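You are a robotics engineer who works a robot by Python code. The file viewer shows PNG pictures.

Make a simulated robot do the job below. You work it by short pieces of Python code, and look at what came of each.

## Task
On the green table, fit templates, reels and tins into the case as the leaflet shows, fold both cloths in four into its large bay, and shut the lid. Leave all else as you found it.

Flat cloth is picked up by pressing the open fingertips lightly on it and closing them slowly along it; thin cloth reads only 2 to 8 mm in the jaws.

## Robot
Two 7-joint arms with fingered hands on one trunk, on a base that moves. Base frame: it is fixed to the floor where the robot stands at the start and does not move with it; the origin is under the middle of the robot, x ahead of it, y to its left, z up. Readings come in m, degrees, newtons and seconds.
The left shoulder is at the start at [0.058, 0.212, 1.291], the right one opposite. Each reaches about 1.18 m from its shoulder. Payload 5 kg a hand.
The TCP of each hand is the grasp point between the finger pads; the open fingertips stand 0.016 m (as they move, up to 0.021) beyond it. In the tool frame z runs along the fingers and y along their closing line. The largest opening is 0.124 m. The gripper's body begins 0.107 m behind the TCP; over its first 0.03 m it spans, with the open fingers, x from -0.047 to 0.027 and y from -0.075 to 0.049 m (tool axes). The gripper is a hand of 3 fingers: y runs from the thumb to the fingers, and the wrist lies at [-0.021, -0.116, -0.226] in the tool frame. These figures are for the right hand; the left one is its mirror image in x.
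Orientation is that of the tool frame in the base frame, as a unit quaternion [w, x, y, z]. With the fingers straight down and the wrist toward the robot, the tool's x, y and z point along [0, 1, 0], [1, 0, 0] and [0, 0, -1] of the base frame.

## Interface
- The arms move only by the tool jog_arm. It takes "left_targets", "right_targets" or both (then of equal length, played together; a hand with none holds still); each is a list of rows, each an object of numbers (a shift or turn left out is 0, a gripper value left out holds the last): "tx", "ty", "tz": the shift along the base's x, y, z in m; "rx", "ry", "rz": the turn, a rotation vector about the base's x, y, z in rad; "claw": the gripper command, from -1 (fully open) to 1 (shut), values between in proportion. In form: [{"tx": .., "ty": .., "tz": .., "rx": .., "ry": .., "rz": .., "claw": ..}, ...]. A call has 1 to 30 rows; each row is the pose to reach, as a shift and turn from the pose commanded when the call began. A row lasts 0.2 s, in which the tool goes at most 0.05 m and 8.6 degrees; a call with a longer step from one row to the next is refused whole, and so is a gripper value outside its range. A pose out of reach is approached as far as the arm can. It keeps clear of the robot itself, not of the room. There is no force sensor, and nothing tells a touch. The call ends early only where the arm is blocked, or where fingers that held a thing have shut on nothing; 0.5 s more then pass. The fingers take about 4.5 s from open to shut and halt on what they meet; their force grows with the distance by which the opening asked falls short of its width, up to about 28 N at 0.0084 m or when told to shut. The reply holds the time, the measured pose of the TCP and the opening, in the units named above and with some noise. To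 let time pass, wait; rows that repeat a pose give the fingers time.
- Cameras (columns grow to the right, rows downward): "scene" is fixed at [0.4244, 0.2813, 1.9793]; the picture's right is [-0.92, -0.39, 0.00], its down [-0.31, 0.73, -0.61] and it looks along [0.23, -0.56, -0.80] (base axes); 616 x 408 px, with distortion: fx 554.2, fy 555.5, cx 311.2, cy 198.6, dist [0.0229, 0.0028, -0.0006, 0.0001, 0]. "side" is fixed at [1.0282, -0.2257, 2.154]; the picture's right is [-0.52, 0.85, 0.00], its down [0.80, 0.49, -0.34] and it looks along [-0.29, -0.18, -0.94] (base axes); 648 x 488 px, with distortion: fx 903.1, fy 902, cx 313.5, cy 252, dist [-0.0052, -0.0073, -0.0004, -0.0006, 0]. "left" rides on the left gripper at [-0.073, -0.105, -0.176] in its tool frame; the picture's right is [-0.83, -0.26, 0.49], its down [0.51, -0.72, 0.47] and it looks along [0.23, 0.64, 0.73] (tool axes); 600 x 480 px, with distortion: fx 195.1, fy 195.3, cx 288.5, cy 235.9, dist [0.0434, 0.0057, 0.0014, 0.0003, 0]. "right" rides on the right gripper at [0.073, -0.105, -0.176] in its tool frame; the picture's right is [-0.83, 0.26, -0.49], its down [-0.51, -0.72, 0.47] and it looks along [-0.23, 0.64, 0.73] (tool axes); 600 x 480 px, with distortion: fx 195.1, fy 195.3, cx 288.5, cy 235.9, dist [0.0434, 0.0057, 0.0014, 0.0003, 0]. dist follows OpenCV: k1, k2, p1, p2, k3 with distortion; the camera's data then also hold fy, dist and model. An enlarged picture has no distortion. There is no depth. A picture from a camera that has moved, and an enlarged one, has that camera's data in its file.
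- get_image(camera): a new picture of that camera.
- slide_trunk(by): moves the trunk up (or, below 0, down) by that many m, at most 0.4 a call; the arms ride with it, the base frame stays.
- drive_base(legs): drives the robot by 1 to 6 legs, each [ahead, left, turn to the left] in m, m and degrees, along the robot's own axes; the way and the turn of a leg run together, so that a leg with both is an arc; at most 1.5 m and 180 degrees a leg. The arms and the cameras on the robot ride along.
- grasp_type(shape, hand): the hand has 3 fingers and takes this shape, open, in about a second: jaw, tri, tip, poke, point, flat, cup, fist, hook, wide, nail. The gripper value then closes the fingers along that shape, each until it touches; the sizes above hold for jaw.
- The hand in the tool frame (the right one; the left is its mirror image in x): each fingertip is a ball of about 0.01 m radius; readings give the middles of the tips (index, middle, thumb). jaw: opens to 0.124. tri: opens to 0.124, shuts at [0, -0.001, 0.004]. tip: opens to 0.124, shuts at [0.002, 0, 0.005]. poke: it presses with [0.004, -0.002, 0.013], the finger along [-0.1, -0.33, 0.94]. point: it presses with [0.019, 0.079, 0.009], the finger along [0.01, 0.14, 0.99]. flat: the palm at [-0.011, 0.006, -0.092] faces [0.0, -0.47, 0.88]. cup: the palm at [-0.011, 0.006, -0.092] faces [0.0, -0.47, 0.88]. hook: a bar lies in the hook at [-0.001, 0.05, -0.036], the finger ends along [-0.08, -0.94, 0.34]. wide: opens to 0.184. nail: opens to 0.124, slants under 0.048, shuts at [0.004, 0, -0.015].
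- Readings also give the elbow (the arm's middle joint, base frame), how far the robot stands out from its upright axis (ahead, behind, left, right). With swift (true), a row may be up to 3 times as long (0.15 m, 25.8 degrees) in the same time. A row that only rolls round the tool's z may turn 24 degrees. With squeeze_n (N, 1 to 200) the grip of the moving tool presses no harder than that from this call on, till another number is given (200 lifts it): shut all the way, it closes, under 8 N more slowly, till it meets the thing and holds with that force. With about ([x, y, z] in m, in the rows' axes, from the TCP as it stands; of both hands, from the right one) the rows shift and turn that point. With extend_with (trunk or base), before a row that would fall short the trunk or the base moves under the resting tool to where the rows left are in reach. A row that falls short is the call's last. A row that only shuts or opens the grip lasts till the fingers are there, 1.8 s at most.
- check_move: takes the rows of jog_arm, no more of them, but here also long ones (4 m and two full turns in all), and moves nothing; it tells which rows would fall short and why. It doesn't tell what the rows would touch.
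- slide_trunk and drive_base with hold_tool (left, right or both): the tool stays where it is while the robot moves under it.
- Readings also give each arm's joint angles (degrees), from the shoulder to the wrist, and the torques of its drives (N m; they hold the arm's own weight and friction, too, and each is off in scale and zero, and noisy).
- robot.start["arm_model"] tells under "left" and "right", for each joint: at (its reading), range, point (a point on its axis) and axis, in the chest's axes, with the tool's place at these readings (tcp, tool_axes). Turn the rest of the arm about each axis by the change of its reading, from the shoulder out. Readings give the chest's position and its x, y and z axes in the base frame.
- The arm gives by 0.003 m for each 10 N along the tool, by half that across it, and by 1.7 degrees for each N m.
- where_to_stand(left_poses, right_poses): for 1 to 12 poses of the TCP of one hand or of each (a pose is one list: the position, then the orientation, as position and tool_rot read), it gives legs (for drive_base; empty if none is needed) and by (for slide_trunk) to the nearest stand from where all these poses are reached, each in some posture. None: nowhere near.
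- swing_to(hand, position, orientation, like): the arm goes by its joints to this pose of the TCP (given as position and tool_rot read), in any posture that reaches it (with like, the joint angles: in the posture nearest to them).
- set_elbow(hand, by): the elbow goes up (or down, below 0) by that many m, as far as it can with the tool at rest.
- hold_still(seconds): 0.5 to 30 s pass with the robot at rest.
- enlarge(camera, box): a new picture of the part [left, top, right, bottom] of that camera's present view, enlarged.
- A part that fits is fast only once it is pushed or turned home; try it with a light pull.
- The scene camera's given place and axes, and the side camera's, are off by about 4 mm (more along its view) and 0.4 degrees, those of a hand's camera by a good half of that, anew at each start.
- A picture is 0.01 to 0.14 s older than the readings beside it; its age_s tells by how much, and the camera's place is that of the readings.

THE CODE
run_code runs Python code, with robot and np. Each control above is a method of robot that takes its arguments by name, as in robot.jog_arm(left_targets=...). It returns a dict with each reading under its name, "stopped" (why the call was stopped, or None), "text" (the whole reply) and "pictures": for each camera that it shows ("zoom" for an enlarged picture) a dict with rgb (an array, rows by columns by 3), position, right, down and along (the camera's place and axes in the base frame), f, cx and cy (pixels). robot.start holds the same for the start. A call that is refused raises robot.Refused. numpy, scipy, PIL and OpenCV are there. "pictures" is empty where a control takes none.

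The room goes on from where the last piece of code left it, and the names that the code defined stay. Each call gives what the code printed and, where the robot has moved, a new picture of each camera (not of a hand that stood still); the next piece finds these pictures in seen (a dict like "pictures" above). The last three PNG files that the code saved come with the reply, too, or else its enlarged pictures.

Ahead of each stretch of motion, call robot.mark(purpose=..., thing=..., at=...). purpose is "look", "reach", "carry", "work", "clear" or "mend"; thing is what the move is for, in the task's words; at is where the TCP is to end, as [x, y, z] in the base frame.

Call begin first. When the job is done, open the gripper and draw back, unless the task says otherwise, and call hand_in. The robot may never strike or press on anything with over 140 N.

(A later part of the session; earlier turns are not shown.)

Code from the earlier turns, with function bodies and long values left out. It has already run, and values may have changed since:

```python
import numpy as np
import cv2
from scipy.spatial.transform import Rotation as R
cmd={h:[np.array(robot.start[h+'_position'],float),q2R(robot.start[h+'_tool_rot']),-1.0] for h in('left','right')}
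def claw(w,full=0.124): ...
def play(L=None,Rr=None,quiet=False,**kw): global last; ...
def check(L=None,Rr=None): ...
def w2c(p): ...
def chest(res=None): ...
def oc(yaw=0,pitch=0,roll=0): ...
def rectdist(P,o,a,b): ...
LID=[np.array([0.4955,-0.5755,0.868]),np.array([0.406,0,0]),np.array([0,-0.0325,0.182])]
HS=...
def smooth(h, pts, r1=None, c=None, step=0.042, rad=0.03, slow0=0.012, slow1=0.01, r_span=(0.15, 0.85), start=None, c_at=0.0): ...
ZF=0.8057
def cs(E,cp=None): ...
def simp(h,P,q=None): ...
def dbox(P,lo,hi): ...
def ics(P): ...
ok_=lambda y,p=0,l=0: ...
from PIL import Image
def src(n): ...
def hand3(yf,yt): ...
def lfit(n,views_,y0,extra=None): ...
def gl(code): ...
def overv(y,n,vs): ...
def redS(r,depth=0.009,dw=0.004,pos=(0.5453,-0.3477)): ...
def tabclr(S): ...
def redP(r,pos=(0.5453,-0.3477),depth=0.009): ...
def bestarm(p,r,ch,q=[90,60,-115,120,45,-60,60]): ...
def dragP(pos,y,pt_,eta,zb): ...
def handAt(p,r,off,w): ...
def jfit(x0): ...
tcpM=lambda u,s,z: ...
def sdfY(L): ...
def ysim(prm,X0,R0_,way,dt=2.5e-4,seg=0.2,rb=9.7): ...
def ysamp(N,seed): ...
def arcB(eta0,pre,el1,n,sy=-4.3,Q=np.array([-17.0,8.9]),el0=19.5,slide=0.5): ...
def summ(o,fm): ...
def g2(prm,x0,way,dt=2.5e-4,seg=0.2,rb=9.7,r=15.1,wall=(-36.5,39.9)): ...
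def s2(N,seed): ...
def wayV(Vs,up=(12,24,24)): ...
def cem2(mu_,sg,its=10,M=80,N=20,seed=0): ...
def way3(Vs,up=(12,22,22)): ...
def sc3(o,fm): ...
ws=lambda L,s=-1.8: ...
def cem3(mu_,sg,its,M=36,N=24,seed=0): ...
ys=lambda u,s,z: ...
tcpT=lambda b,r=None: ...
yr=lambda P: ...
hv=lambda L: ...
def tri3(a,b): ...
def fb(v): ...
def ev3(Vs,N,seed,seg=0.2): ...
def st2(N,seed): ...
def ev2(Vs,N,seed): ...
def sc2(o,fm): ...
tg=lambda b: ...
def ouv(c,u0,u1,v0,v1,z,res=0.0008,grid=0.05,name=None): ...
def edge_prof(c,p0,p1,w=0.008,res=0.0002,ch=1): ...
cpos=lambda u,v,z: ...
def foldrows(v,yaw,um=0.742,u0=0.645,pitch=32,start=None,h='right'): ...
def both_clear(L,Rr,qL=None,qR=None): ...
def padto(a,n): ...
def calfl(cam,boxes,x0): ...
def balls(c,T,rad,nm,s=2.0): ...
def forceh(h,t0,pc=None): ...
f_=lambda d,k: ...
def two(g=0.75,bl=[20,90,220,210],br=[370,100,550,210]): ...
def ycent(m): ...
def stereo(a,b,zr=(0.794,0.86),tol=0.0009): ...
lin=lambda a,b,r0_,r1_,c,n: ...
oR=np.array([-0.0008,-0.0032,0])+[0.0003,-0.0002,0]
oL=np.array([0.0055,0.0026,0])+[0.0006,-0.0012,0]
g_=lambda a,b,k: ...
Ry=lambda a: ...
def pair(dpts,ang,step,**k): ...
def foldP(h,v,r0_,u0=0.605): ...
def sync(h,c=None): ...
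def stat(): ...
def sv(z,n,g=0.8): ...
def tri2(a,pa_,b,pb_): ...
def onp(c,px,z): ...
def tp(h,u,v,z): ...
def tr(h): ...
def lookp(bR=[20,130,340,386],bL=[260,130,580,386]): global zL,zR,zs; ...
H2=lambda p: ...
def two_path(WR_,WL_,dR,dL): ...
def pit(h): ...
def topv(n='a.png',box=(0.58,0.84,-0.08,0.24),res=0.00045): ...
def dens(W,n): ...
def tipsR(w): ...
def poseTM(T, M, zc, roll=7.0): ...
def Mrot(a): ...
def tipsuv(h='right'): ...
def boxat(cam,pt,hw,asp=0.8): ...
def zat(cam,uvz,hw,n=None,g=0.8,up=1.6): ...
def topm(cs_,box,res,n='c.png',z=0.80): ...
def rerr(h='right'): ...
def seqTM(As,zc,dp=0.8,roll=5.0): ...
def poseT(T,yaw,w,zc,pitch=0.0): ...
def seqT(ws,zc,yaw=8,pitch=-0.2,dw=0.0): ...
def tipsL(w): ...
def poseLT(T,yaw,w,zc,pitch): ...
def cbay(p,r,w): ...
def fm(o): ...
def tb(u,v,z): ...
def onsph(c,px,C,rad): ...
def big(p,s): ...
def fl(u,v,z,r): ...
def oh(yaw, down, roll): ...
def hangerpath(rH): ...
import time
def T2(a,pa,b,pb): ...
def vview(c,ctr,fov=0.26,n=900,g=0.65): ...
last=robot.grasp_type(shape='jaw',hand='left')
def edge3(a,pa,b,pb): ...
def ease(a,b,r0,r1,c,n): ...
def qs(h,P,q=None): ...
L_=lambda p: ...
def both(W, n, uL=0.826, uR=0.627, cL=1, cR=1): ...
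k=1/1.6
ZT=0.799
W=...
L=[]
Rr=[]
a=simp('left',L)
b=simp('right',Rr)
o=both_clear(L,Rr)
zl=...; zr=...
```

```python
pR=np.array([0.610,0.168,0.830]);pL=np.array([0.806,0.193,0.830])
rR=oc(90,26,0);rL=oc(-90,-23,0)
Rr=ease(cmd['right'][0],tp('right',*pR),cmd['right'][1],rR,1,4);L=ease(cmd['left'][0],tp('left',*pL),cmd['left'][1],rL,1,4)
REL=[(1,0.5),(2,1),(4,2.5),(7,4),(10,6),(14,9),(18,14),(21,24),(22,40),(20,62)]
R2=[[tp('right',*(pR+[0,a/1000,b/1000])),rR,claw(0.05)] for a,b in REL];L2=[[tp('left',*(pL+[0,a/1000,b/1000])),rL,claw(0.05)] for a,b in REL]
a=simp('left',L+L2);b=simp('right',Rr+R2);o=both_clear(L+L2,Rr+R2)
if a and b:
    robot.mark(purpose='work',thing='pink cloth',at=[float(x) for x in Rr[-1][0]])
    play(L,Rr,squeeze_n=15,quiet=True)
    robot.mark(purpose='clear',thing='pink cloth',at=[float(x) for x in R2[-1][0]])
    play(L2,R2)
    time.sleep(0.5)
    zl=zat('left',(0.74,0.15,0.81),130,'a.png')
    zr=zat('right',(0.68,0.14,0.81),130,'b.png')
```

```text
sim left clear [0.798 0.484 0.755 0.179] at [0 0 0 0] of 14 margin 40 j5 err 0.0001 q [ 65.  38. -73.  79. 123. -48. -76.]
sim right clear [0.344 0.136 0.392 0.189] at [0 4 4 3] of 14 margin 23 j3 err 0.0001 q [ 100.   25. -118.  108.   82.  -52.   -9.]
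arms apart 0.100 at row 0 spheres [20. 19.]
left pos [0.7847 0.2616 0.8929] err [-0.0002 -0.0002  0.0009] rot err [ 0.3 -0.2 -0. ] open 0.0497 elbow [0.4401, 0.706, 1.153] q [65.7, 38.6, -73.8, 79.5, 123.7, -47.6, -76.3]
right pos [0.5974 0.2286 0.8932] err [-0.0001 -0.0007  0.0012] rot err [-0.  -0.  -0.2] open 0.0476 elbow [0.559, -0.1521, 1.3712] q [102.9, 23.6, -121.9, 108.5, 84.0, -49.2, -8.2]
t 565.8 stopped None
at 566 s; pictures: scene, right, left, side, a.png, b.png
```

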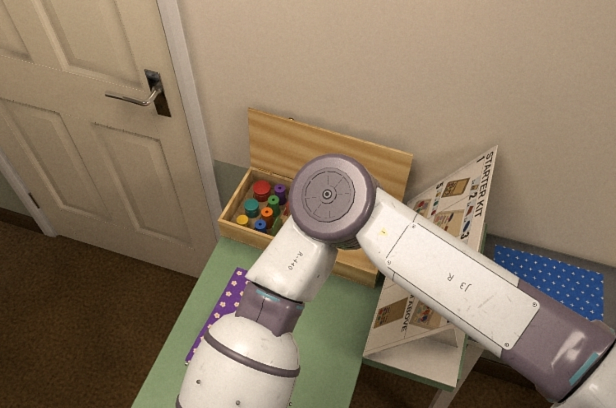

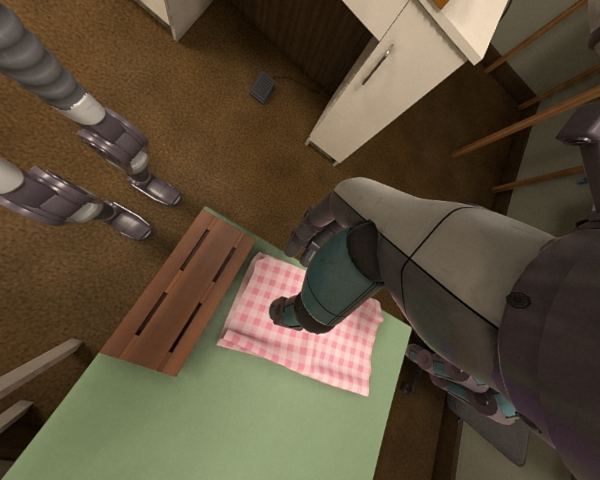

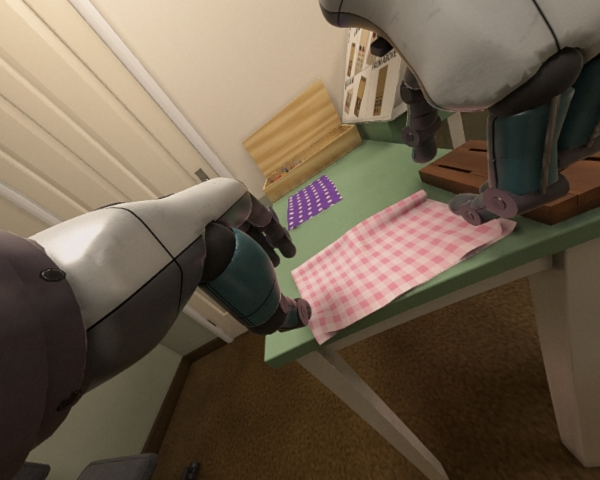

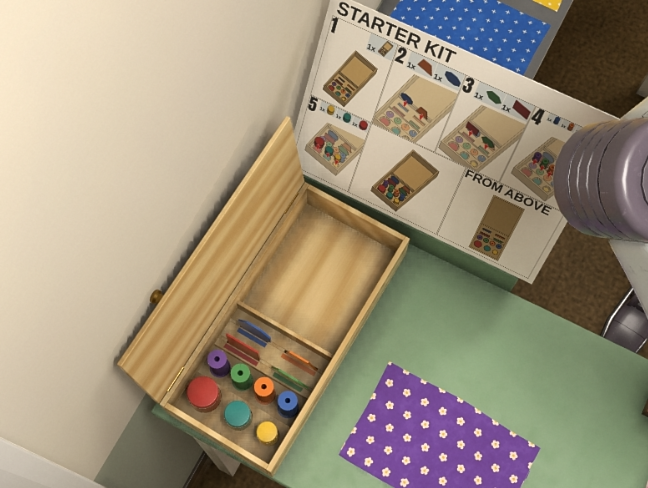

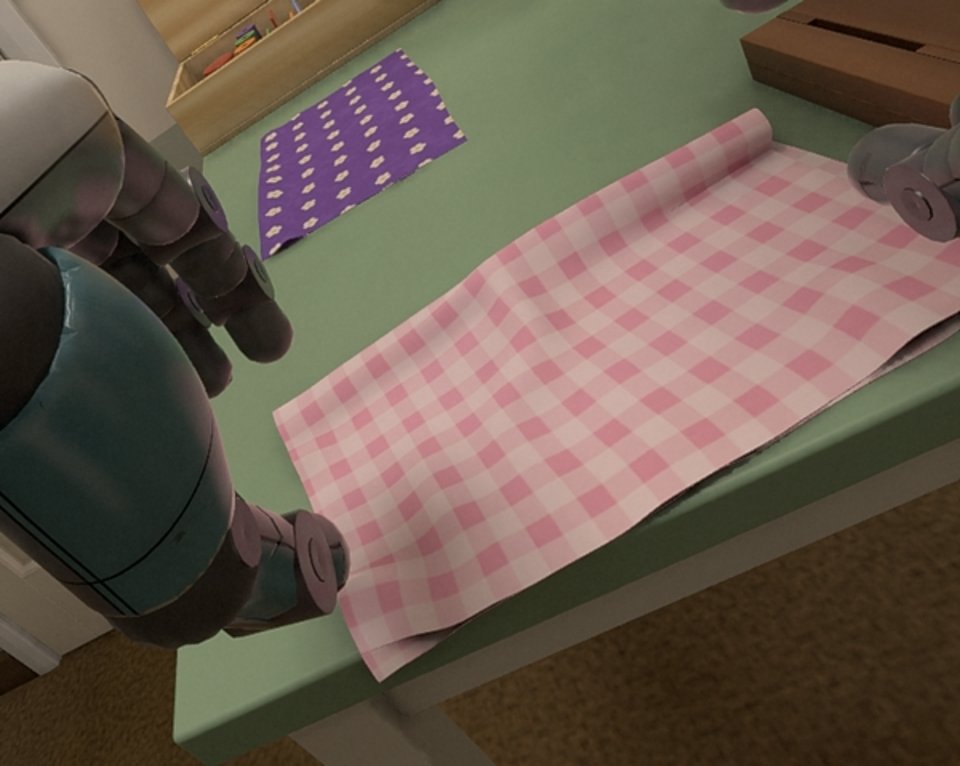

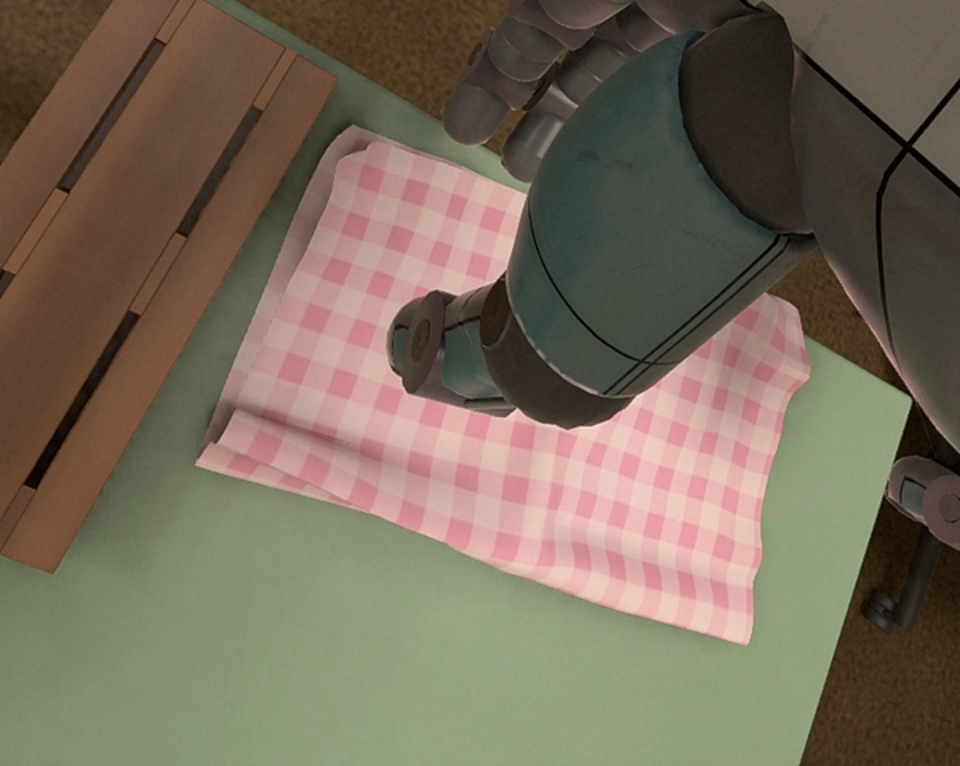

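```python
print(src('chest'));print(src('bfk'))
print(last['text'])
tp_=topm([zr,zl],(0.55,0.88,0.03,0.26),0.0004) if False else None
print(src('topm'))
```

```text
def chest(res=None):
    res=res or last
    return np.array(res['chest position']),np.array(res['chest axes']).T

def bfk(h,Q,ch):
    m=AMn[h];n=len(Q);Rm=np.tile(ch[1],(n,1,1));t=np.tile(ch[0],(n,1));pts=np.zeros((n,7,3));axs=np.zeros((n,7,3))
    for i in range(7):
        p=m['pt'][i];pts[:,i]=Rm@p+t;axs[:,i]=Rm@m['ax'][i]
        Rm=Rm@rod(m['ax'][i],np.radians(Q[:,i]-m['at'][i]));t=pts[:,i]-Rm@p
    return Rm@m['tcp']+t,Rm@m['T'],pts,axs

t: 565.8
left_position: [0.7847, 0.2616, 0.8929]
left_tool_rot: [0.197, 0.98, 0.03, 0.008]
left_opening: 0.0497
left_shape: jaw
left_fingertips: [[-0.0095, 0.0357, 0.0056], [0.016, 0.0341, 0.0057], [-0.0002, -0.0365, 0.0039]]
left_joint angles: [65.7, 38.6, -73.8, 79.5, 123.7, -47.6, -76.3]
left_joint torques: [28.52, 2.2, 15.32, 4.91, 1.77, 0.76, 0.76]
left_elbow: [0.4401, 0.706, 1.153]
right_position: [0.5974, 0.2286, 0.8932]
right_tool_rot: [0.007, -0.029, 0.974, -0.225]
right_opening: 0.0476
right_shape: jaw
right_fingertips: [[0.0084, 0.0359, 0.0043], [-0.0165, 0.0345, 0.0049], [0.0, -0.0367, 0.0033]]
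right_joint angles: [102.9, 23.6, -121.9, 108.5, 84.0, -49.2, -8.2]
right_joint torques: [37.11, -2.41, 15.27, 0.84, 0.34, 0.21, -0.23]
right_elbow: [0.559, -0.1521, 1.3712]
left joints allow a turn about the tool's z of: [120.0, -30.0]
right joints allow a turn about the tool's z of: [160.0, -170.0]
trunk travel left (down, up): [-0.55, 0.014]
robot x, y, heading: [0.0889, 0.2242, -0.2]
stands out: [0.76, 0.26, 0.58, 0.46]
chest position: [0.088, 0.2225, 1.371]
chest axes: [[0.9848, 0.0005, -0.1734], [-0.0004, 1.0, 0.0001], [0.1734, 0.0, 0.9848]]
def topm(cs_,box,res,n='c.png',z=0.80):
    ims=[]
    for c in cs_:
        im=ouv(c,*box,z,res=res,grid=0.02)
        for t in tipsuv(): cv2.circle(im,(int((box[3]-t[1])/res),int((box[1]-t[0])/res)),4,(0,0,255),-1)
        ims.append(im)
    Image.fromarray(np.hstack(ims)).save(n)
at 566 s; pictures: none, as the robot has not moved
```

```python
_chest=chest
def with_stand(dx,dy,dz):
    global chest
    def c(res=None):
        p,A=_chest(res);return p+np.array([dx,dy,dz]),A
    chest=c
def tbL(u,v,z): return tp('left',*cs([u,v,z])[0])
def cbayL(p,r,w):
    S=hand3(w/2+0.009,-w/2-0.011);S=np.vstack([S,HS]);S[:,0]*=-1;S=np.c_[w2c(p+oL+r.apply(S[:,:3])),S[:,3]];P=ics(S[:,:3]);rad=S[:,3]
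    B=dict(back=((0.4955,-0.575,0.79),(0.9015,-0.5665,0.8677)),front=((0.4955,-0.3964,0.79),(0.9015,-0.3884,0.8677)),near=((0.4955,-0.575,0.79),(0.5035,-0.3884,0.8677)))
    o={k:(dbox(P,*b)-rad).min() for k,b in B.items()};o['lid']=(rectdist(S[:,:3],*LID)-rad).min();o['floor']=(S[:,2]-0.003-rad-ZF).min()
    o['leaf']=(rectdist(S[:,:3],np.array([0.4814,-0.197,0.865]),np.array([-0.152,0,0.261]),np.array([0,-0.43,0]))-rad).min();return o
for pt in (15,25,32,40):
    for vv in (-0.49,-0.505,-0.52): print(pt,vv,fm(cbayL(tbL(0.553,vv,0.838),ok_(-90,pt),0.003)),'| open',fm(cbayL(tbL(0.553,vv,0.848),ok_(-90,pt),0.03)))
def twoway(vend=-0.50,pl=28):
    L=smooth('left',[tp('left',0.72,0.15,0.97),tp('left',0.70,-0.21,0.83)],r1=oc(-90,0,0))
    Rr=smooth('right',[tp('right',0.70,0.0,0.95),tp('right',0.818,-0.21,0.83)],r1=oc(90,0,0))
    n=max(len(L),len(Rr));L+= [L[-1]]*(n-len(L));Rr+=[Rr[-1]]*(n-len(Rr))
    for (a,b,ra,rb,m) in ((tp('left',0.60,-0.21,0.94),tp('right',0.712,-0.21,0.94),oc(-90,8),oc(90,8),6),(tbL(0.553,-0.40,0.91),tb(0.663,-0.40,0.91),ok_(-90,18),ok_(90,22),6),(tbL(0.553,vend,0.838),tb(0.663,vend,0.838),ok_(-90,pl),ok_(90,30),6)):
        L+=lin(L[-1][0],a,L[-1][1],ra,1,m);Rr+=lin(Rr[-1][0],b,Rr[-1][1],rb,1,m)
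    return L,Rr
L,Rr=twoway()
for dy in (0,-0.06,-0.12):
  for dz in (0,-0.06):
    with_stand(0,dy,dz);print('--',dy,dz);simp('left',L);simp('right',Rr);both_clear(L[-18:],Rr[-18:]) if False else None
chest=_chest
```

```text
15 -0.49 back 13 front 63 near 26 lid 12 floor 12 leaf 49 | open back -0 front 54 near 27 lid 9 floor 18 leaf 49
15 -0.505 back -2 front 78 near 26 lid -3 floor 12 leaf 48 | open back -12 front 69 near 27 lid -6 floor 18 leaf 48
15 -0.52 back -12 front 93 near 26 lid -18 floor 12 leaf 47 | open back -11 front 84 near 27 lid -17 floor 18 leaf 48
25 -0.49 back 5 front 68 near 26 lid -6 floor 10 leaf 48 | open back -2 front 56 near 26 lid -5 floor 14 leaf 48
25 -0.505 back -5 front 83 near 26 lid -21 floor 10 leaf 48 | open back -12 front 71 near 26 lid -20 floor 14 leaf 47
25 -0.52 back -11 front 98 near 26 lid -34 floor 10 leaf 47 | open back -11 front 86 near 26 lid -35 floor 14 leaf 46
32 -0.49 back -1 front 69 near 26 lid -18 floor 9 leaf 49 | open back -4 front 57 near 26 lid -17 floor 12 leaf 48
32 -0.505 back -12 front 84 near 26 lid -33 floor 9 leaf 48 | open back -12 front 72 near 26 lid -32 floor 12 leaf 47
32 -0.52 back -11 front 99 near 26 lid -34 floor 9 leaf 47 | open back -11 front 87 near 26 lid -32 floor 12 leaf 46
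40 -0.49 back -5 front 69 near 26 lid -30 floor 7 leaf 49 | open back -10 front 59 near 26 lid -29 floor 8 leaf 49
40 -0.505 back -12 front 84 near 26 lid -33 floor 7 leaf 48 | open back -12 front 74 near 26 lid -32 floor 8 leaf 48
40 -0.52 back -12 front 99 near 26 lid -28 floor 7 leaf 47 | open back -11 front 89 near 26 lid -27 floor 8 leaf 47
-- 0 0
sim left clear [0.252 0.124 0.213 0.147] at [23 23 23 32] of 33 margin 1 j2 err 0.4551 q [ 68. -22. -83.  44.  54. -84.   7.]
sim right clear [0.091 0.061 0.068 0.157] at [32 14 32 14] of 33 margin 26 j3 err 0.0001 q [  91.   65. -114.   65.  109.  -59.  -96.]
-- 0 -0.06
sim left clear [0.252 0.124 0.213 0.148] at [23 23 23 14] of 33 margin 1 j2 err 0.4505 q [ 81. -22. -97.  45.  76. -78.  13.]
sim right clear [0.091 0.032 0.068 0.154] at [32 14 32 14] of 33 margin 27 j3 err 0.0001 q [  98.   68. -116.   70.  107.  -64.  -94.]
-- -0.06 0
sim left clear [0.208 0.115 0.167 0.15 ] at [25 32 25 14] of 33 margin 1 j2 err 0.3697 q [ 75. -22. -97.  45.  71. -77.   6.]
sim right clear [0.053 0.06  0.068 0.157] at [26 14 32 14] of 33 margin 27 j3 err 0.0001 q [  92.   65. -114.   73.  104.  -58.  -87.]
-- -0.06 -0.06
sim left clear [0.198 0.117 0.157 0.147] at [25 24 25 14] of 33 margin 0 j2 err 0.3585 q [ 81. -23. -97.  47.  76. -77.   8.]
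sim right clear [0.046 0.028 0.068 0.154] at [26 14 32 14] of 33 margin 29 j3 err 0.0001 q [  97.   68. -114.   78.  103.  -63.  -85.]
-- -0.12 0
sim left clear [0.145 0.102 0.103 0.149] at [26 32 26 14] of 33 margin 0 j2 err 0.2682 q [ 75. -23. -97.  46.  71. -75.   1.]
sim right clear [0.    0.057 0.068 0.156] at [26 14 32 14] of 33 margin 29 j3 err 0.0001 q [  92.   64. -114.   80.  100.  -57.  -79.]
-- -0.12 -0.06
sim left clear [0.145 0.102 0.103 0.145] at [26 26 26 14] of 33 margin 1 j2 err 0.2740 q [ 81. -22. -97.  49.  76. -76.   4.]
sim right clear [-0.007  0.026  0.065  0.153] at [27 14 32 14] of 33 margin 31 j3 err 0.0001 q [  97.   67. -113.   84.   99.  -62.  -77.]
at 566 s; pictures: none, as the robot has not moved
```

```python
for pt in (-15,-25,-32,-40):
    for vv in (-0.505,-0.52,-0.53): print(pt,vv,fm(cbayL(tbL(0.553,vv,0.836),ok_(-90,pt),0.003)),'| open',fm(cbayL(tbL(0.553,vv+0.008,0.848),ok_(-90,pt),0.03)))
def twoway(vend=-0.515,pl=-32):
    L=smooth('left',[tp('left',0.72,0.15,0.97),tp('left',0.70,-0.21,0.83)],r1=oc(-90,0,0))
    Rr=smooth('right',[tp('right',0.70,0.0,0.95),tp('right',0.818,-0.21,0.83)],r1=oc(90,0,0))
    n=max(len(L),len(Rr));L+= [L[-1]]*(n-len(L));Rr+=[Rr[-1]]*(n-len(Rr))
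    for (a,b,ra,rb,m) in ((tp('left',0.60,-0.21,0.94),tp('right',0.712,-0.21,0.94),oc(-90,-15),oc(90,8),6),(tbL(0.553,-0.40,0.91),tb(0.663,-0.40,0.91),ok_(-90,pl),ok_(90,22),6),(tbL(0.553,vend,0.838),tb(0.663,vend,0.838),ok_(-90,pl),ok_(90,30),6)):
        L+=lin(L[-1][0],a,L[-1][1],ra,1,m);Rr+=lin(Rr[-1][0],b,Rr[-1][1],rb,1,m)
    return L,Rr
L,Rr=twoway()
simp('left',L[:-18])
for dx,dy in ((0,0),(0,-0.05),(0,-0.09),(0.05,-0.05),(-0.05,-0.05)):
  for dz in (0,-0.06):
    with_stand(dx,dy,dz);print('--',dx,dy,dz);simp('left',L);simp('right',Rr)
chest=_chest
```

```text
-15 -0.505 back 19 front 36 near 28 lid 27 floor 9 leaf 41 | open back 19 front 36 near 28 lid 24 floor 17 leaf 48
-15 -0.52 back 6 front 48 near 28 lid 12 floor 9 leaf 41 | open back 5 front 47 near 28 lid 9 floor 17 leaf 47
-15 -0.53 back -4 front 56 near 28 lid 2 floor 9 leaf 40 | open back -5 front 56 near 28 lid -1 floor 17 leaf 47
-25 -0.505 back 27 front 19 near 28 lid 36 floor 7 leaf 28 | open back 25 front 21 near 29 lid 34 floor 13 leaf 35
-25 -0.52 back 12 front 30 near 28 lid 21 floor 7 leaf 28 | open back 10 front 32 near 29 lid 19 floor 13 leaf 34
-25 -0.53 back 2 front 39 near 28 lid 11 floor 7 leaf 27 | open back 1 front 39 near 29 lid 9 floor 13 leaf 34
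-32 -0.505 back 31 front 7 near 28 lid 40 floor 6 leaf 18 | open back 29 front 12 near 29 lid 38 floor 10 leaf 25
-32 -0.52 back 16 front 19 near 28 lid 25 floor 6 leaf 18 | open back 15 front 20 near 29 lid 23 floor 10 leaf 24
-32 -0.53 back 6 front 28 near 28 lid 16 floor 6 leaf 17 | open back 6 front 28 near 29 lid 13 floor 10 leaf 23
-40 -0.505 back 34 front -6 near 28 lid 44 floor 4 leaf 5 | open back 34 front -2 near 30 lid 42 floor 8 leaf 12
-40 -0.52 back 19 front 8 near 28 lid 29 floor 4 leaf 5 | open back 20 front 7 near 30 lid 28 floor 8 leaf 11
-40 -0.53 back 9 front 11 near 28 lid 19 floor 4 leaf 4 | open back 11 front 15 near 30 lid 18 floor 8 leaf 11
sim left clear [0.374 0.19  0.328 0.15 ] at [14 14 14 14] of 15 margin 15 j2 err 0.0000 q [ 78.  -8. -99.  58.  91. -39. -26.]
-- 0 0 0
sim left clear [0.201 0.021 0.157 0.058] at [28 32 28 32] of 33 margin 0 j2 err 0.1466 q [ 64. -23. -97.  43. 102. -12. -46.]
sim right clear [0.076 0.061 0.054 0.157] at [32 14 32 14] of 33 margin 26 j3 err 0.0001 q [  90.   64. -114.   63.  110.  -60.  -99.]
-- 0 0 -0.06
sim left clear [0.19  0.029 0.144 0.042] at [29 32 29 32] of 33 margin 0 j2 err 0.1400 q [ 62. -23. -84.  46.  82. -20. -36.]
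sim right clear [0.076 0.032 0.054 0.154] at [32 14 32 14] of 33 margin 27 j3 err 0.0001 q [  97.   68. -115.   68.  108.  -64.  -96.]
-- 0 -0.05 0
sim left clear [0.163 0.014 0.114 0.062] at [31 32 31 32] of 33 margin 1 j2 err 0.0597 q [ 58. -22. -85.  46.  97. -19. -55.]
sim right clear [0.062 0.061 0.054 0.157] at [26 14 32 14] of 33 margin 27 j3 err 0.0001 q [  91.   65. -114.   70.  106.  -58.  -91.]
-- 0 -0.05 -0.06
sim left clear [0.147 0.02  0.098 0.057] at [31 31 31 32] of 33 margin 1 j2 err 0.0569 q [ 70. -22. -98.  49. 110. -12. -47.]
sim right clear [0.056 0.029 0.054 0.154] at [26 14 32 14] of 33 margin 29 j3 err 0.0001 q [  97.   68. -114.   75.  104.  -64.  -89.]
-- 0 -0.09 0
sim left clear [0.125 0.013 0.074 0.061] at [32 32 32 32] of 33 margin 0 j2 err 0.0001 q [ 59. -23. -87.  44. 112. -19. -68.]
sim right clear [0.026 0.059 0.054 0.156] at [26 14 32 14] of 33 margin 28 j3 err 0.0001 q [  92.   65. -114.   75.  103.  -58.  -85.]
-- 0 -0.09 -0.06
sim left clear [0.125 0.013 0.074 0.054] at [32 32 32 32] of 33 margin 3 j2 err 0.0001 q [ 64. -20. -88.  53.  99. -18. -48.]
sim right clear [0.019 0.027 0.054 0.153] at [27 14 32 14] of 33 margin 30 j3 err 0.0001 q [  97.   68. -113.   79.  102.  -63.  -83.]
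-- 0.05 -0.05 0
sim left clear [0.144 0.018 0.095 0.054] at [31 32 31 32] of 33 margin 0 j2 err 0.0459 q [ 55. -23. -85.  49.  87. -17. -47.]
sim right clear [0.043 0.081 0.054 0.158] at [26 14 32 14] of 33 margin 26 j3 err 0.0001 q [  93.   71. -117.   79.  103.  -56.  -88.]
-- 0.05 -0.05 -0.06
sim left clear [0.14  0.019 0.089 0.045] at [32 32 32 32] of 33 margin 1 j2 err 0.0301 q [ 61. -22. -87.  54.  80. -18. -33.]
sim right clear [0.038 0.046 0.054 0.156] at [26 14 32 14] of 33 margin 27 j3 err 0.0001 q [ 100.   74. -117.   83.  101.  -62.  -86.]
-- -0.05 -0.05 0
sim left clear [0.177 0.004 0.127 0.078] at [32 32 32 32] of 33 margin 1 j2 err 0.0589 q [ 64. -22. -91.  44. 125. -18. -73.]
sim right clear [0.076 0.041 0.054 0.155] at [32 14 32 14] of 33 margin 28 j3 err 0.0001 q [  89.   58. -111.   60.  109.  -61.  -95.]
-- -0.05 -0.05 -0.06
sim left clear [0.163 0.012 0.114 0.064] at [31 32 31 32] of 33 margin 0 j2 err 0.0536 q [ 70. -23. -95.  44. 123. -16. -62.]
sim right clear [0.074 0.01  0.054 0.152] at [32 14 32 14] of 33 margin 30 j3 err 0.0001 q [  95.   62. -111.   65.  107.  -65.  -92.]
at 566 s; pictures: none, as the robot has not moved
```

```python
def with_stand(dx,dy,dz,th=0):
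    global chest
    def c(res=None):
        p,A=_chest(res);b=np.array([*(res or last)['robot x, y, heading'][:2],0]);Q=R.from_euler('z',th,degrees=True)
        return b+Q.apply(p-b)+np.array([dx,dy,dz]),Q.as_matrix()@A
    chest=c
L,Rr=twoway(-0.52,-26)
for th in (-8,-16,-24):
  for dx,dy in ((0,0),(0,-0.04),(0,-0.08),(0.04,-0.02),(0.04,-0.06)):
    with_stand(dx,dy,0,th);a=qs('left',L)[1];b=qs('right',Rr)[1]
    cut=lambda s:s[s.index('['):s.index(' at')]+s[s.index(' margin'):s.index(' q')]
    print(th,dx,dy,'L',cut(a),'| R',cut(b))
chest=_chest
```

```text
-8 0 0 L [0.154 0.03  0.107 0.085] margin 0 j2 err 0.0796 | R [0.071 0.043 0.05  0.155] margin 27 j3 err 0.0001
-8 0 -0.04 L [0.12  0.021 0.071 0.088] margin 0 j2 err 0.0128 | R [0.071 0.042 0.05  0.155] margin 28 j3 err 0.0001
-8 0 -0.08 L [0.109 0.022 0.059 0.084] margin 5 j2 err 0.0001 | R [0.048 0.04  0.05  0.154] margin 29 j3 err 0.0001
-8 0.04 -0.02 L [0.129 0.029 0.08  0.077] margin 0 j2 err 0.0484 | R [0.071 0.057 0.05  0.156] margin 27 j3 err 0.0001
-8 0.04 -0.06 L [0.109 0.022 0.059 0.086] margin 3 j2 err 0.0001 | R [0.048 0.055 0.05  0.156] margin 28 j3 err 0.0001
-16 0 0 L [0.116 0.021 0.067 0.089] margin 0 j2 err 0.0084 | R [0.071 0.031 0.05  0.153] margin 23 j4 err 0.0001
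-16 0 -0.04 L [0.109 0.022 0.059 0.085] margin 7 j2 err 0.0001 | R [0.071 0.029 0.05  0.153] margin 27 j2 err 0.0001
-16 0 -0.08 L [0.109 0.022 0.059 0.086] margin 14 j2 err 0.0001 | R [0.066 0.027 0.05  0.153] margin 23 j2 err 0.0001
-16 0.04 -0.02 L [0.109 0.022 0.059 0.087] margin 5 j2 err 0.0001 | R [0.071 0.04  0.05  0.154] margin 29 j3 err 0.0001
-16 0.04 -0.06 L [0.109 0.022 0.059 0.086] margin 12 j2 err 0.0001 | R [0.064 0.038 0.05  0.154] margin 26 j2 err 0.0001
-24 0 0 L [0.109 0.022 0.059 0.086] margin 10 j2 err 0.0014 | R [0.071 0.03  0.05  0.16 ] margin 18 j4 err 0.0234
-24 0 -0.04 L [0.109 0.022 0.059 0.088] margin 17 j2 err 0.0517 | R [0.071 0.025 0.05  0.155] margin 14 j4 err 0.0099
-24 0 -0.08 L [0.109 0.022 0.059 0.084] margin 20 j5 err 0.0997 | R [0.071 0.021 0.05  0.152] margin 16 j2 err 0.0003
-24 0.04 -0.02 L [0.109 0.022 0.059 0.086] margin 15 j2 err 0.0249 | R [0.071 0.028 0.05  0.153] margin 23 j2 err 0.0000
-24 0.04 -0.06 L [0.109 0.022 0.059 0.082] margin 21 j2 err 0.0743 | R [0.071 0.026 0.05  0.153] margin 19 j2 err 0.0001
at 566 s; pictures: none, as the robot has not moved
```

```python
k=1/1.6
for nm,px,z in (('C bottom near',(355,125),0.802),('B top near',(372,142),0.806),('B side',(338,160),0.803),('crease near',(197,463),0.803),('hump near top',(236,409),0.815),('crease mid',(470,555),0.803),('crease far',(748,644),0.803),('far side',(762,550),0.801),('far side2',(785,405),0.801),('far hem',(797,308),0.80),('near side',(280,295),0.801)):
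    print(nm,onp(zr,np.array(px)*k,z).round(4))
for nm,px,z in (('D',(381,681),0.797),('A',(364,651),0.803),('hem mid',(690,487),0.80),('hem',(900,357),0.80),('crease far',(274,413),0.803),('far side',(310,505),0.801)):
    print('L',nm,onp(zl,np.array(px)*k,z).round(4))
im=ouv(zr,0.55,0.88,0.03,0.26,0.802,res=0.0004,grid=0.02);im2=ouv(zl,0.55,0.88,0.03,0.26,0.802,res=0.0004,grid=0.02)
Image.fromarray(np.hstack([im,im2])).save('a.png')
```

```text
C bottom near [0.5801 0.2056 0.802 ]
B top near [0.5887 0.2026 0.806 ]
B side [0.5808 0.1903 0.803 ]
crease near [0.5897 0.0733 0.803 ]
hump near top [0.5904 0.0976 0.815 ]
crease mid [0.7033 0.0807 0.803 ]
crease far [0.8455 0.0918 0.803 ]
far side [0.8381 0.1289 0.801 ]
far side2 [0.8232 0.1907 0.801 ]
far hem [0.8118 0.2339 0.8   ]
near side [0.587  0.1358 0.801 ]
L D [0.824  0.2355 0.797 ]
L A [0.8254 0.2275 0.803 ]
L hem mid [0.7099 0.2204 0.8   ]
L hem [0.6399 0.2103 0.8   ]
L crease far [0.8512 0.0857 0.803 ]
L far side [0.839  0.1536 0.801 ]
at 566 s; pictures: a.png
```

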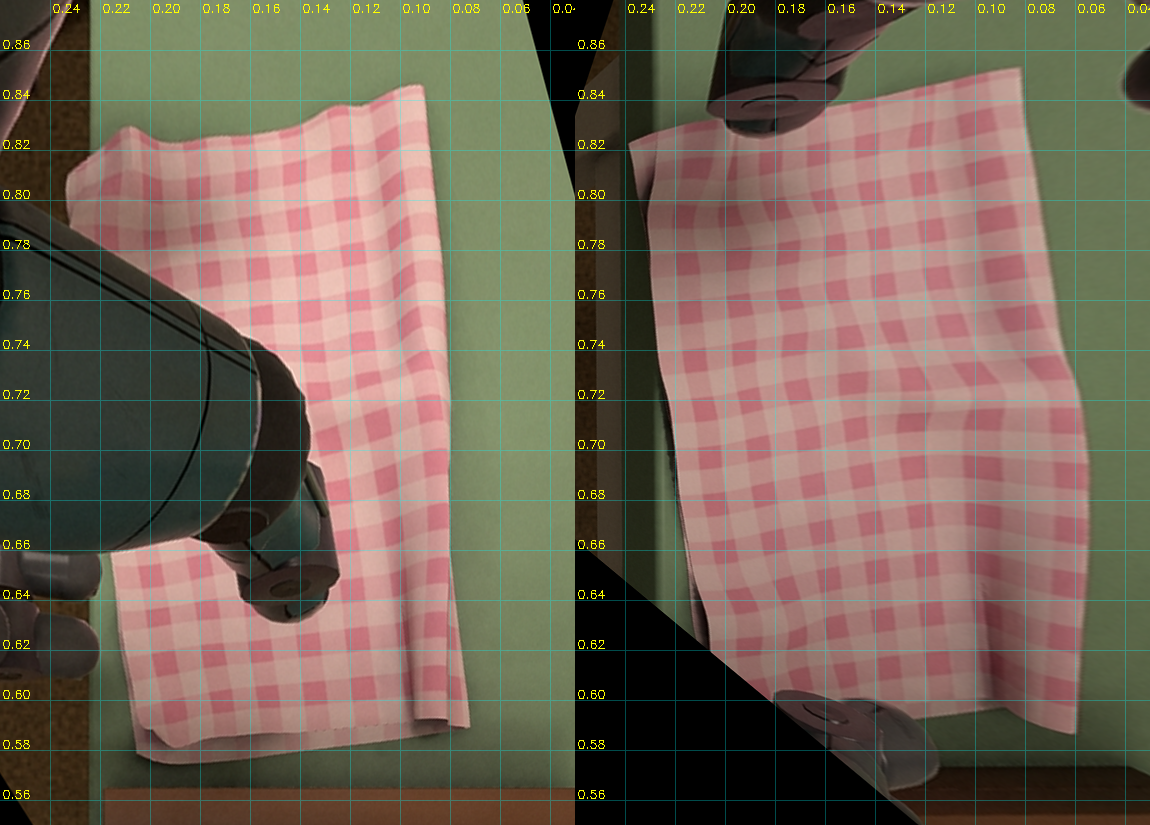

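```python
print(oR,oL)
YW=6.5;w0=0.046
PR=np.array([0.716,0.101]);PL=np.array([0.7045,0.198])
rR=oc(YW,0,0);rL=oc(YW-180,0,0)
Rr=smooth('right',[tp('right',0.66,0.10,0.90),tp('right',*PR,0.87),tp('right',*PR,0.835)],r1=rR,c=claw(w0),r_span=(0,0.7),step=0.02,slow1=0.006)
L=smooth('left',[tp('left',0.79,0.28,0.90),tp('left',0.705,0.235,0.885),tp('left',*PL,0.86),tp('left',*PL,0.835)],r1=rL,c=claw(w0),r_span=(0,0.55),step=0.02,slow1=0.006)
print(len(Rr),len(L))
simp('right',Rr);simp('left',L);o=both_clear(L,Rr)
def handgap(a,b,wa,wb):
    SL=hand3(wa/2+0.009,-wa/2-0.011);SL=np.vstack([SL,HS]);SL[:,0]*=-1;A=a[0]+oL+a[1].apply(SL[:,:3])
    SR=np.vstack([hand3(wb/2+0.009,-wb/2-0.011),HS]);B=b[0]+oR+b[1].apply(SR[:,:3])
    return (np.linalg.norm(A[:,None]-B[None],axis=2)-SL[:,3,None]-SR[None,:,3]).min()
n=max(len(L),len(Rr));Lp=L+[L[-1]]*(n-len(L));Rp=Rr+[Rr[-1]]*(n-len(Rr))
print([round(handgap(a,b,w0,w0),3) for a,b in zip(Lp,Rp)])
r_=check(Lp,Rp)
```

```text
[-0.0005 -0.0034  0.    ] [0.0061 0.0014 0.    ]
18 19
sim right clear [0.221 0.057 0.262 0.16 ] at [11 17 17 17] of 18 margin 24 j4 err 0.0001 q [  82.   41. -107.  110.   25.  -58.   85.]
sim left clear [0.775 0.403 0.739 0.154] at [17 18 18 18] of 19 margin 18 j6 err 0.0001 q [  76.   20.  -90.   73.  104.  -93. -119.]
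arms apart 0.024 at row 18 spheres [18. 18.]
[np.float64(0.109), np.float64(0.094), np.float64(0.082), np.float64(0.066), np.float64(0.058), np.float64(0.056), np.float64(0.047), np.float64(0.044), np.float64(0.047), np.float64(0.045), np.float64(0.053), np.float64(0.064), np.float64(0.063), np.float64(0.062), np.float64(0.05), np.float64(0.037), np.float64(0.027), np.float64(0.025), np.float64(0.025)]
every row is in reach
left fingertips at the last pose, as now bent (base frame): [[0.649, 0.243, 0.831], [0.654, 0.219, 0.831], [0.72, 0.247, 0.832]]
right fingertips at the last pose, as now bent (base frame): [[0.742, 0.163, 0.831], [0.745, 0.139, 0.831], [0.673, 0.142, 0.832]]
at 566 s; pictures: scene, side
```

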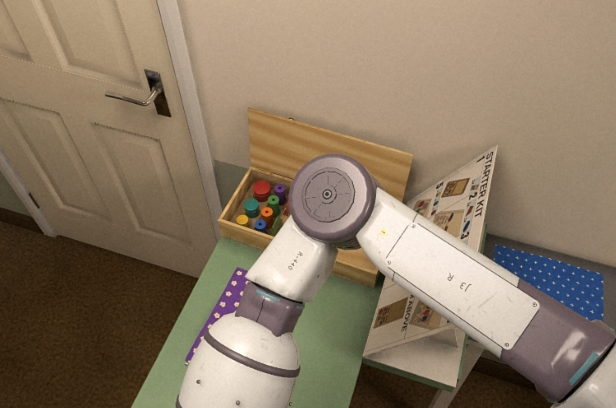

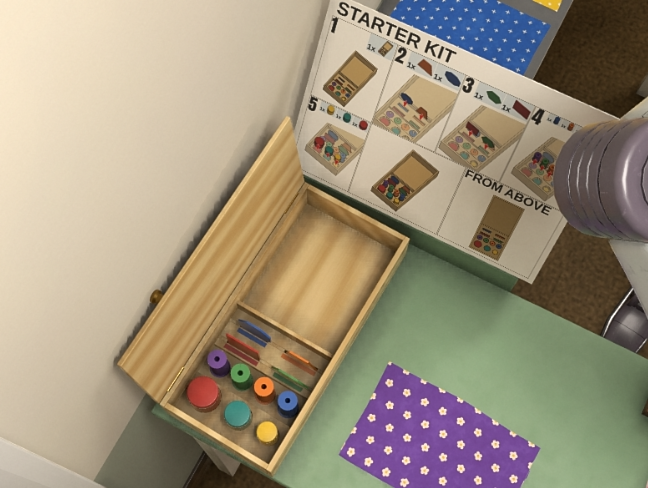

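```python
robot.mark(purpose='reach',thing='pink cloth',at=[float(x) for x in Rp[-1][0]])
play(Lp,Rp)
t0R=np.array(last['right_joint torques']);t0L=np.array(last['left_joint torques']);rerr('right');rerr('left')
zr=zat('right',(0.71,0.14,0.80),150,'b.png');zl=zat('left',(0.71,0.17,0.80),150,'c.png')
ims=[]
for c,h in ((zr,'right'),(zl,'left')):
    im=ouv(c,0.55,0.88,0.03,0.26,0.802,res=0.0004,grid=0.02)
    for t in tipsuv(h): cv2.circle(im,(int((0.26-t[1])/0.0004),int((0.88-t[0])/0.0004)),6,(0,0,255),-1)
    ims.append(im)
Image.fromarray(np.hstack(ims)).save('a.png')
```

```text
left pos [0.6844 0.2407 0.8359] err [-0.0002  0.0003  0.0009] rot err [-0.2 -0.   0.3] open 0.0455 elbow [0.529, 0.569, 1.1822] q [76.3, 20.5, -90.1, 72.9, 104.0, -92.7, -118.3]
right pos [0.7092 0.1481 0.8357] err [ 0.0005 -0.0011  0.0007] rot err [ 0.1 -0.1 -0.1] open 0.0458 elbow [0.4691, -0.2779, 1.2389] q [82.1, 41.1, -107.7, 110.2, 25.3, -58.3, 84.9]
t 570.1 stopped None
right rot err tool axes [-0.09  0.07  0.12] pos err [ 0.0005 -0.0011  0.0007]
left rot err tool axes [-0.01  0.16 -0.29] pos err [-0.0002  0.0003  0.0009]
at 570 s; pictures: scene, right, left, side, b.png, c.png, a.png
```

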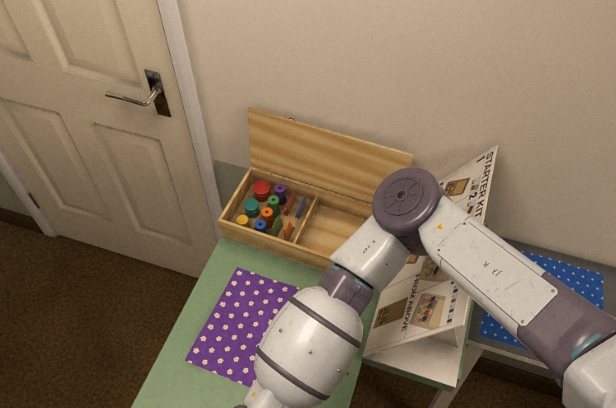

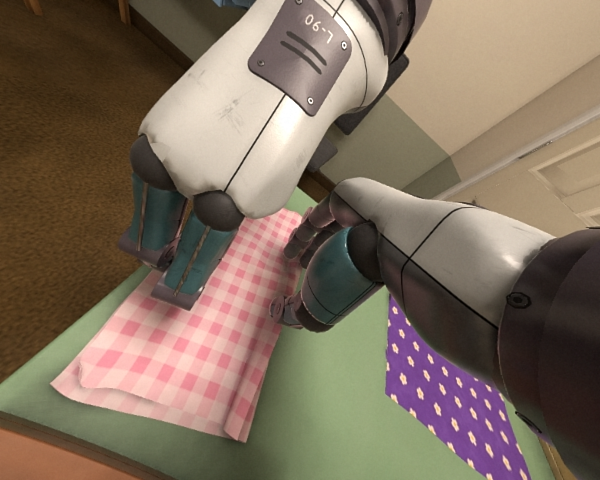

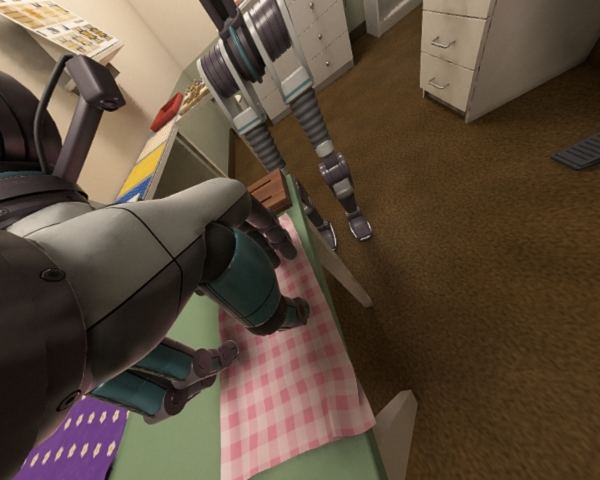

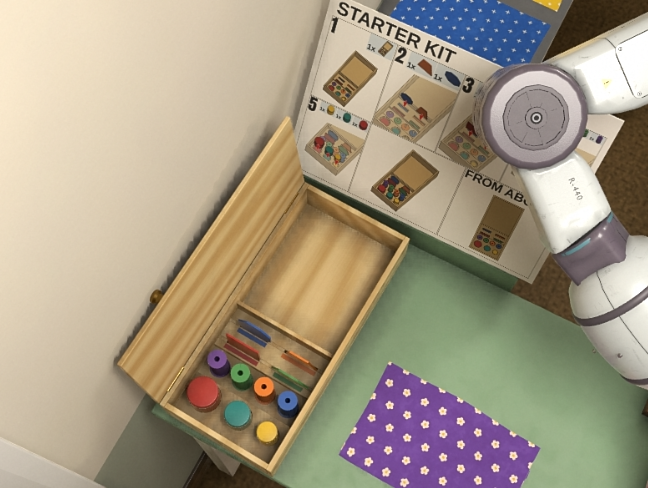

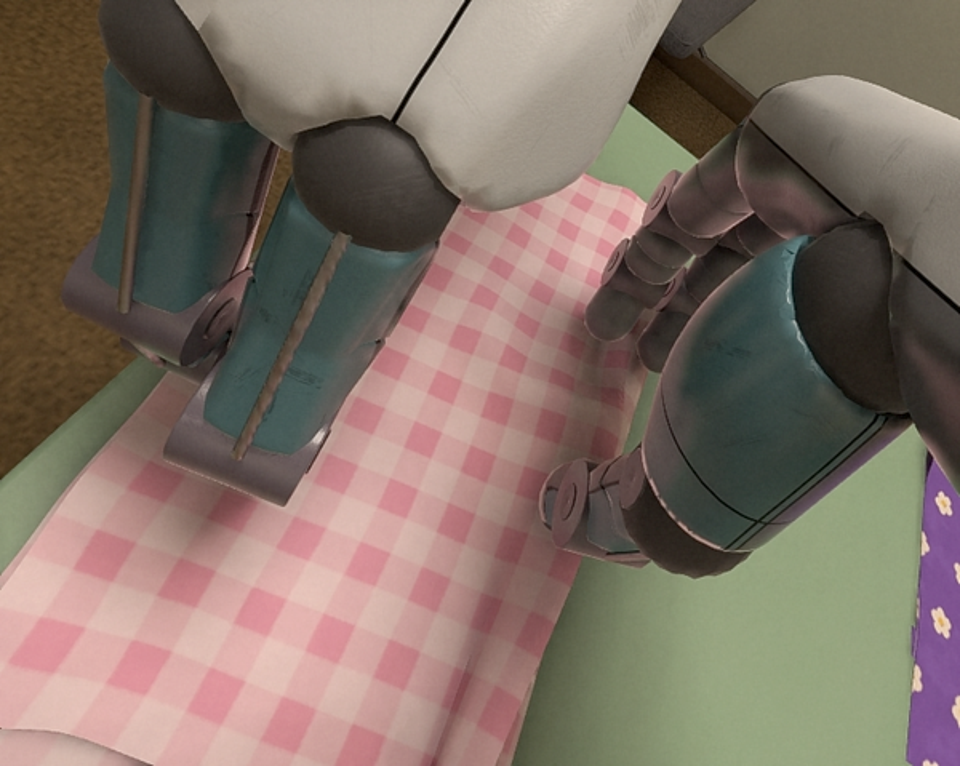

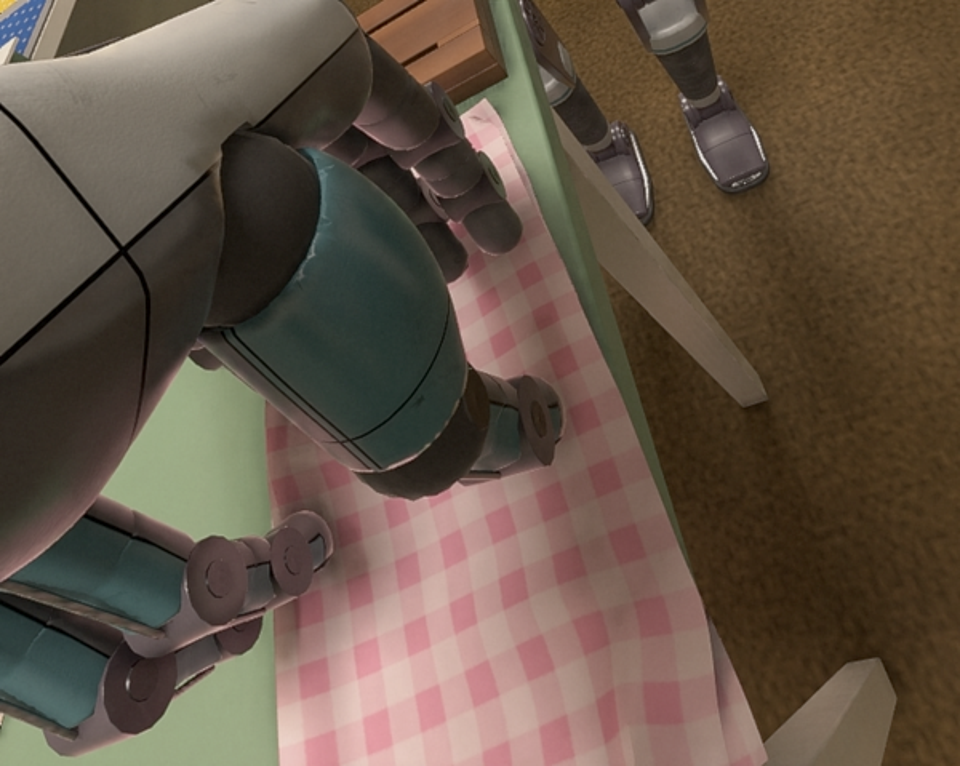

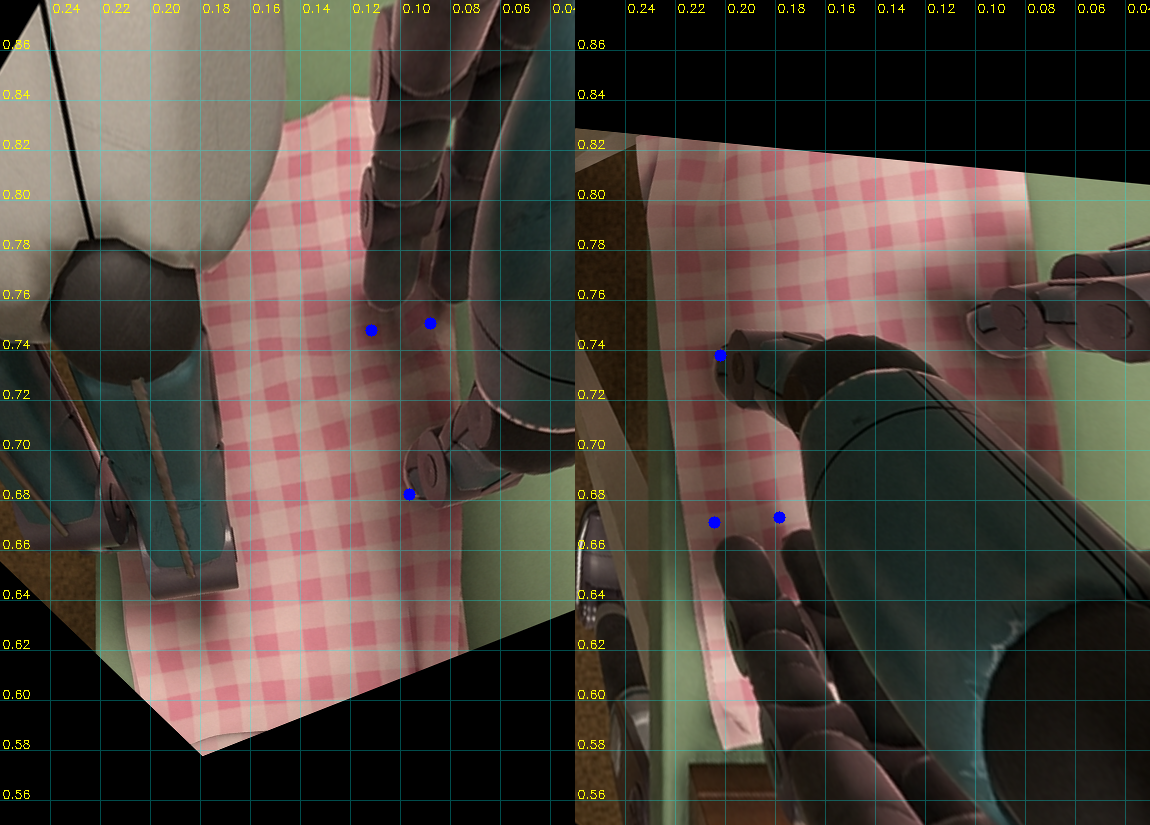

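```python
def stat2():
    for h,t in (('right',t0R),('left',t0L)):
        rerr(h);forceh(h,t);print(tipsuv(h).round(4).tolist(),last[h+'_opening'])
Rr=[[tp('right',*PR,z),rR,claw(w0)] for z in (0.828,0.822,0.818,0.8165)];L=[[tp('left',*PL,z),rL,claw(w0)] for z in (0.828,0.822,0.818,0.8165)]
robot.mark(purpose='reach',thing='pink cloth',at=[float(x) for x in Rr[-1][0]])
play(L,Rr,quiet=True);stat2()
```

```text
right rot err tool axes [-0.09  0.07  0.12] pos err [ 0.0004 -0.0005  0.0013]
right force on hand (u,v,z) [0.4 0.3 0.2] res [ 0.1 -0.6 -0.  -0.   0.  -0.1 -0.1]
[[0.7477, 0.1121, 0.813], [0.7505, 0.0884, 0.8132], [0.6823, 0.0966, 0.8134]] 0.0458
left rot err tool axes [-0.01  0.16 -0.29] pos err [-0.0003 -0.0001  0.0012]
left force on hand (u,v,z) [-0.6  0.6 -0.6] res [ 0.6 -0.8 -1.   0.1 -0.1 -0.   0.2]
[[0.6707, 0.2036, 0.8126], [0.6729, 0.1778, 0.8128], [0.7378, 0.2016, 0.8149]] 0.0455
at 572 s; pictures: scene, right, left, side
```

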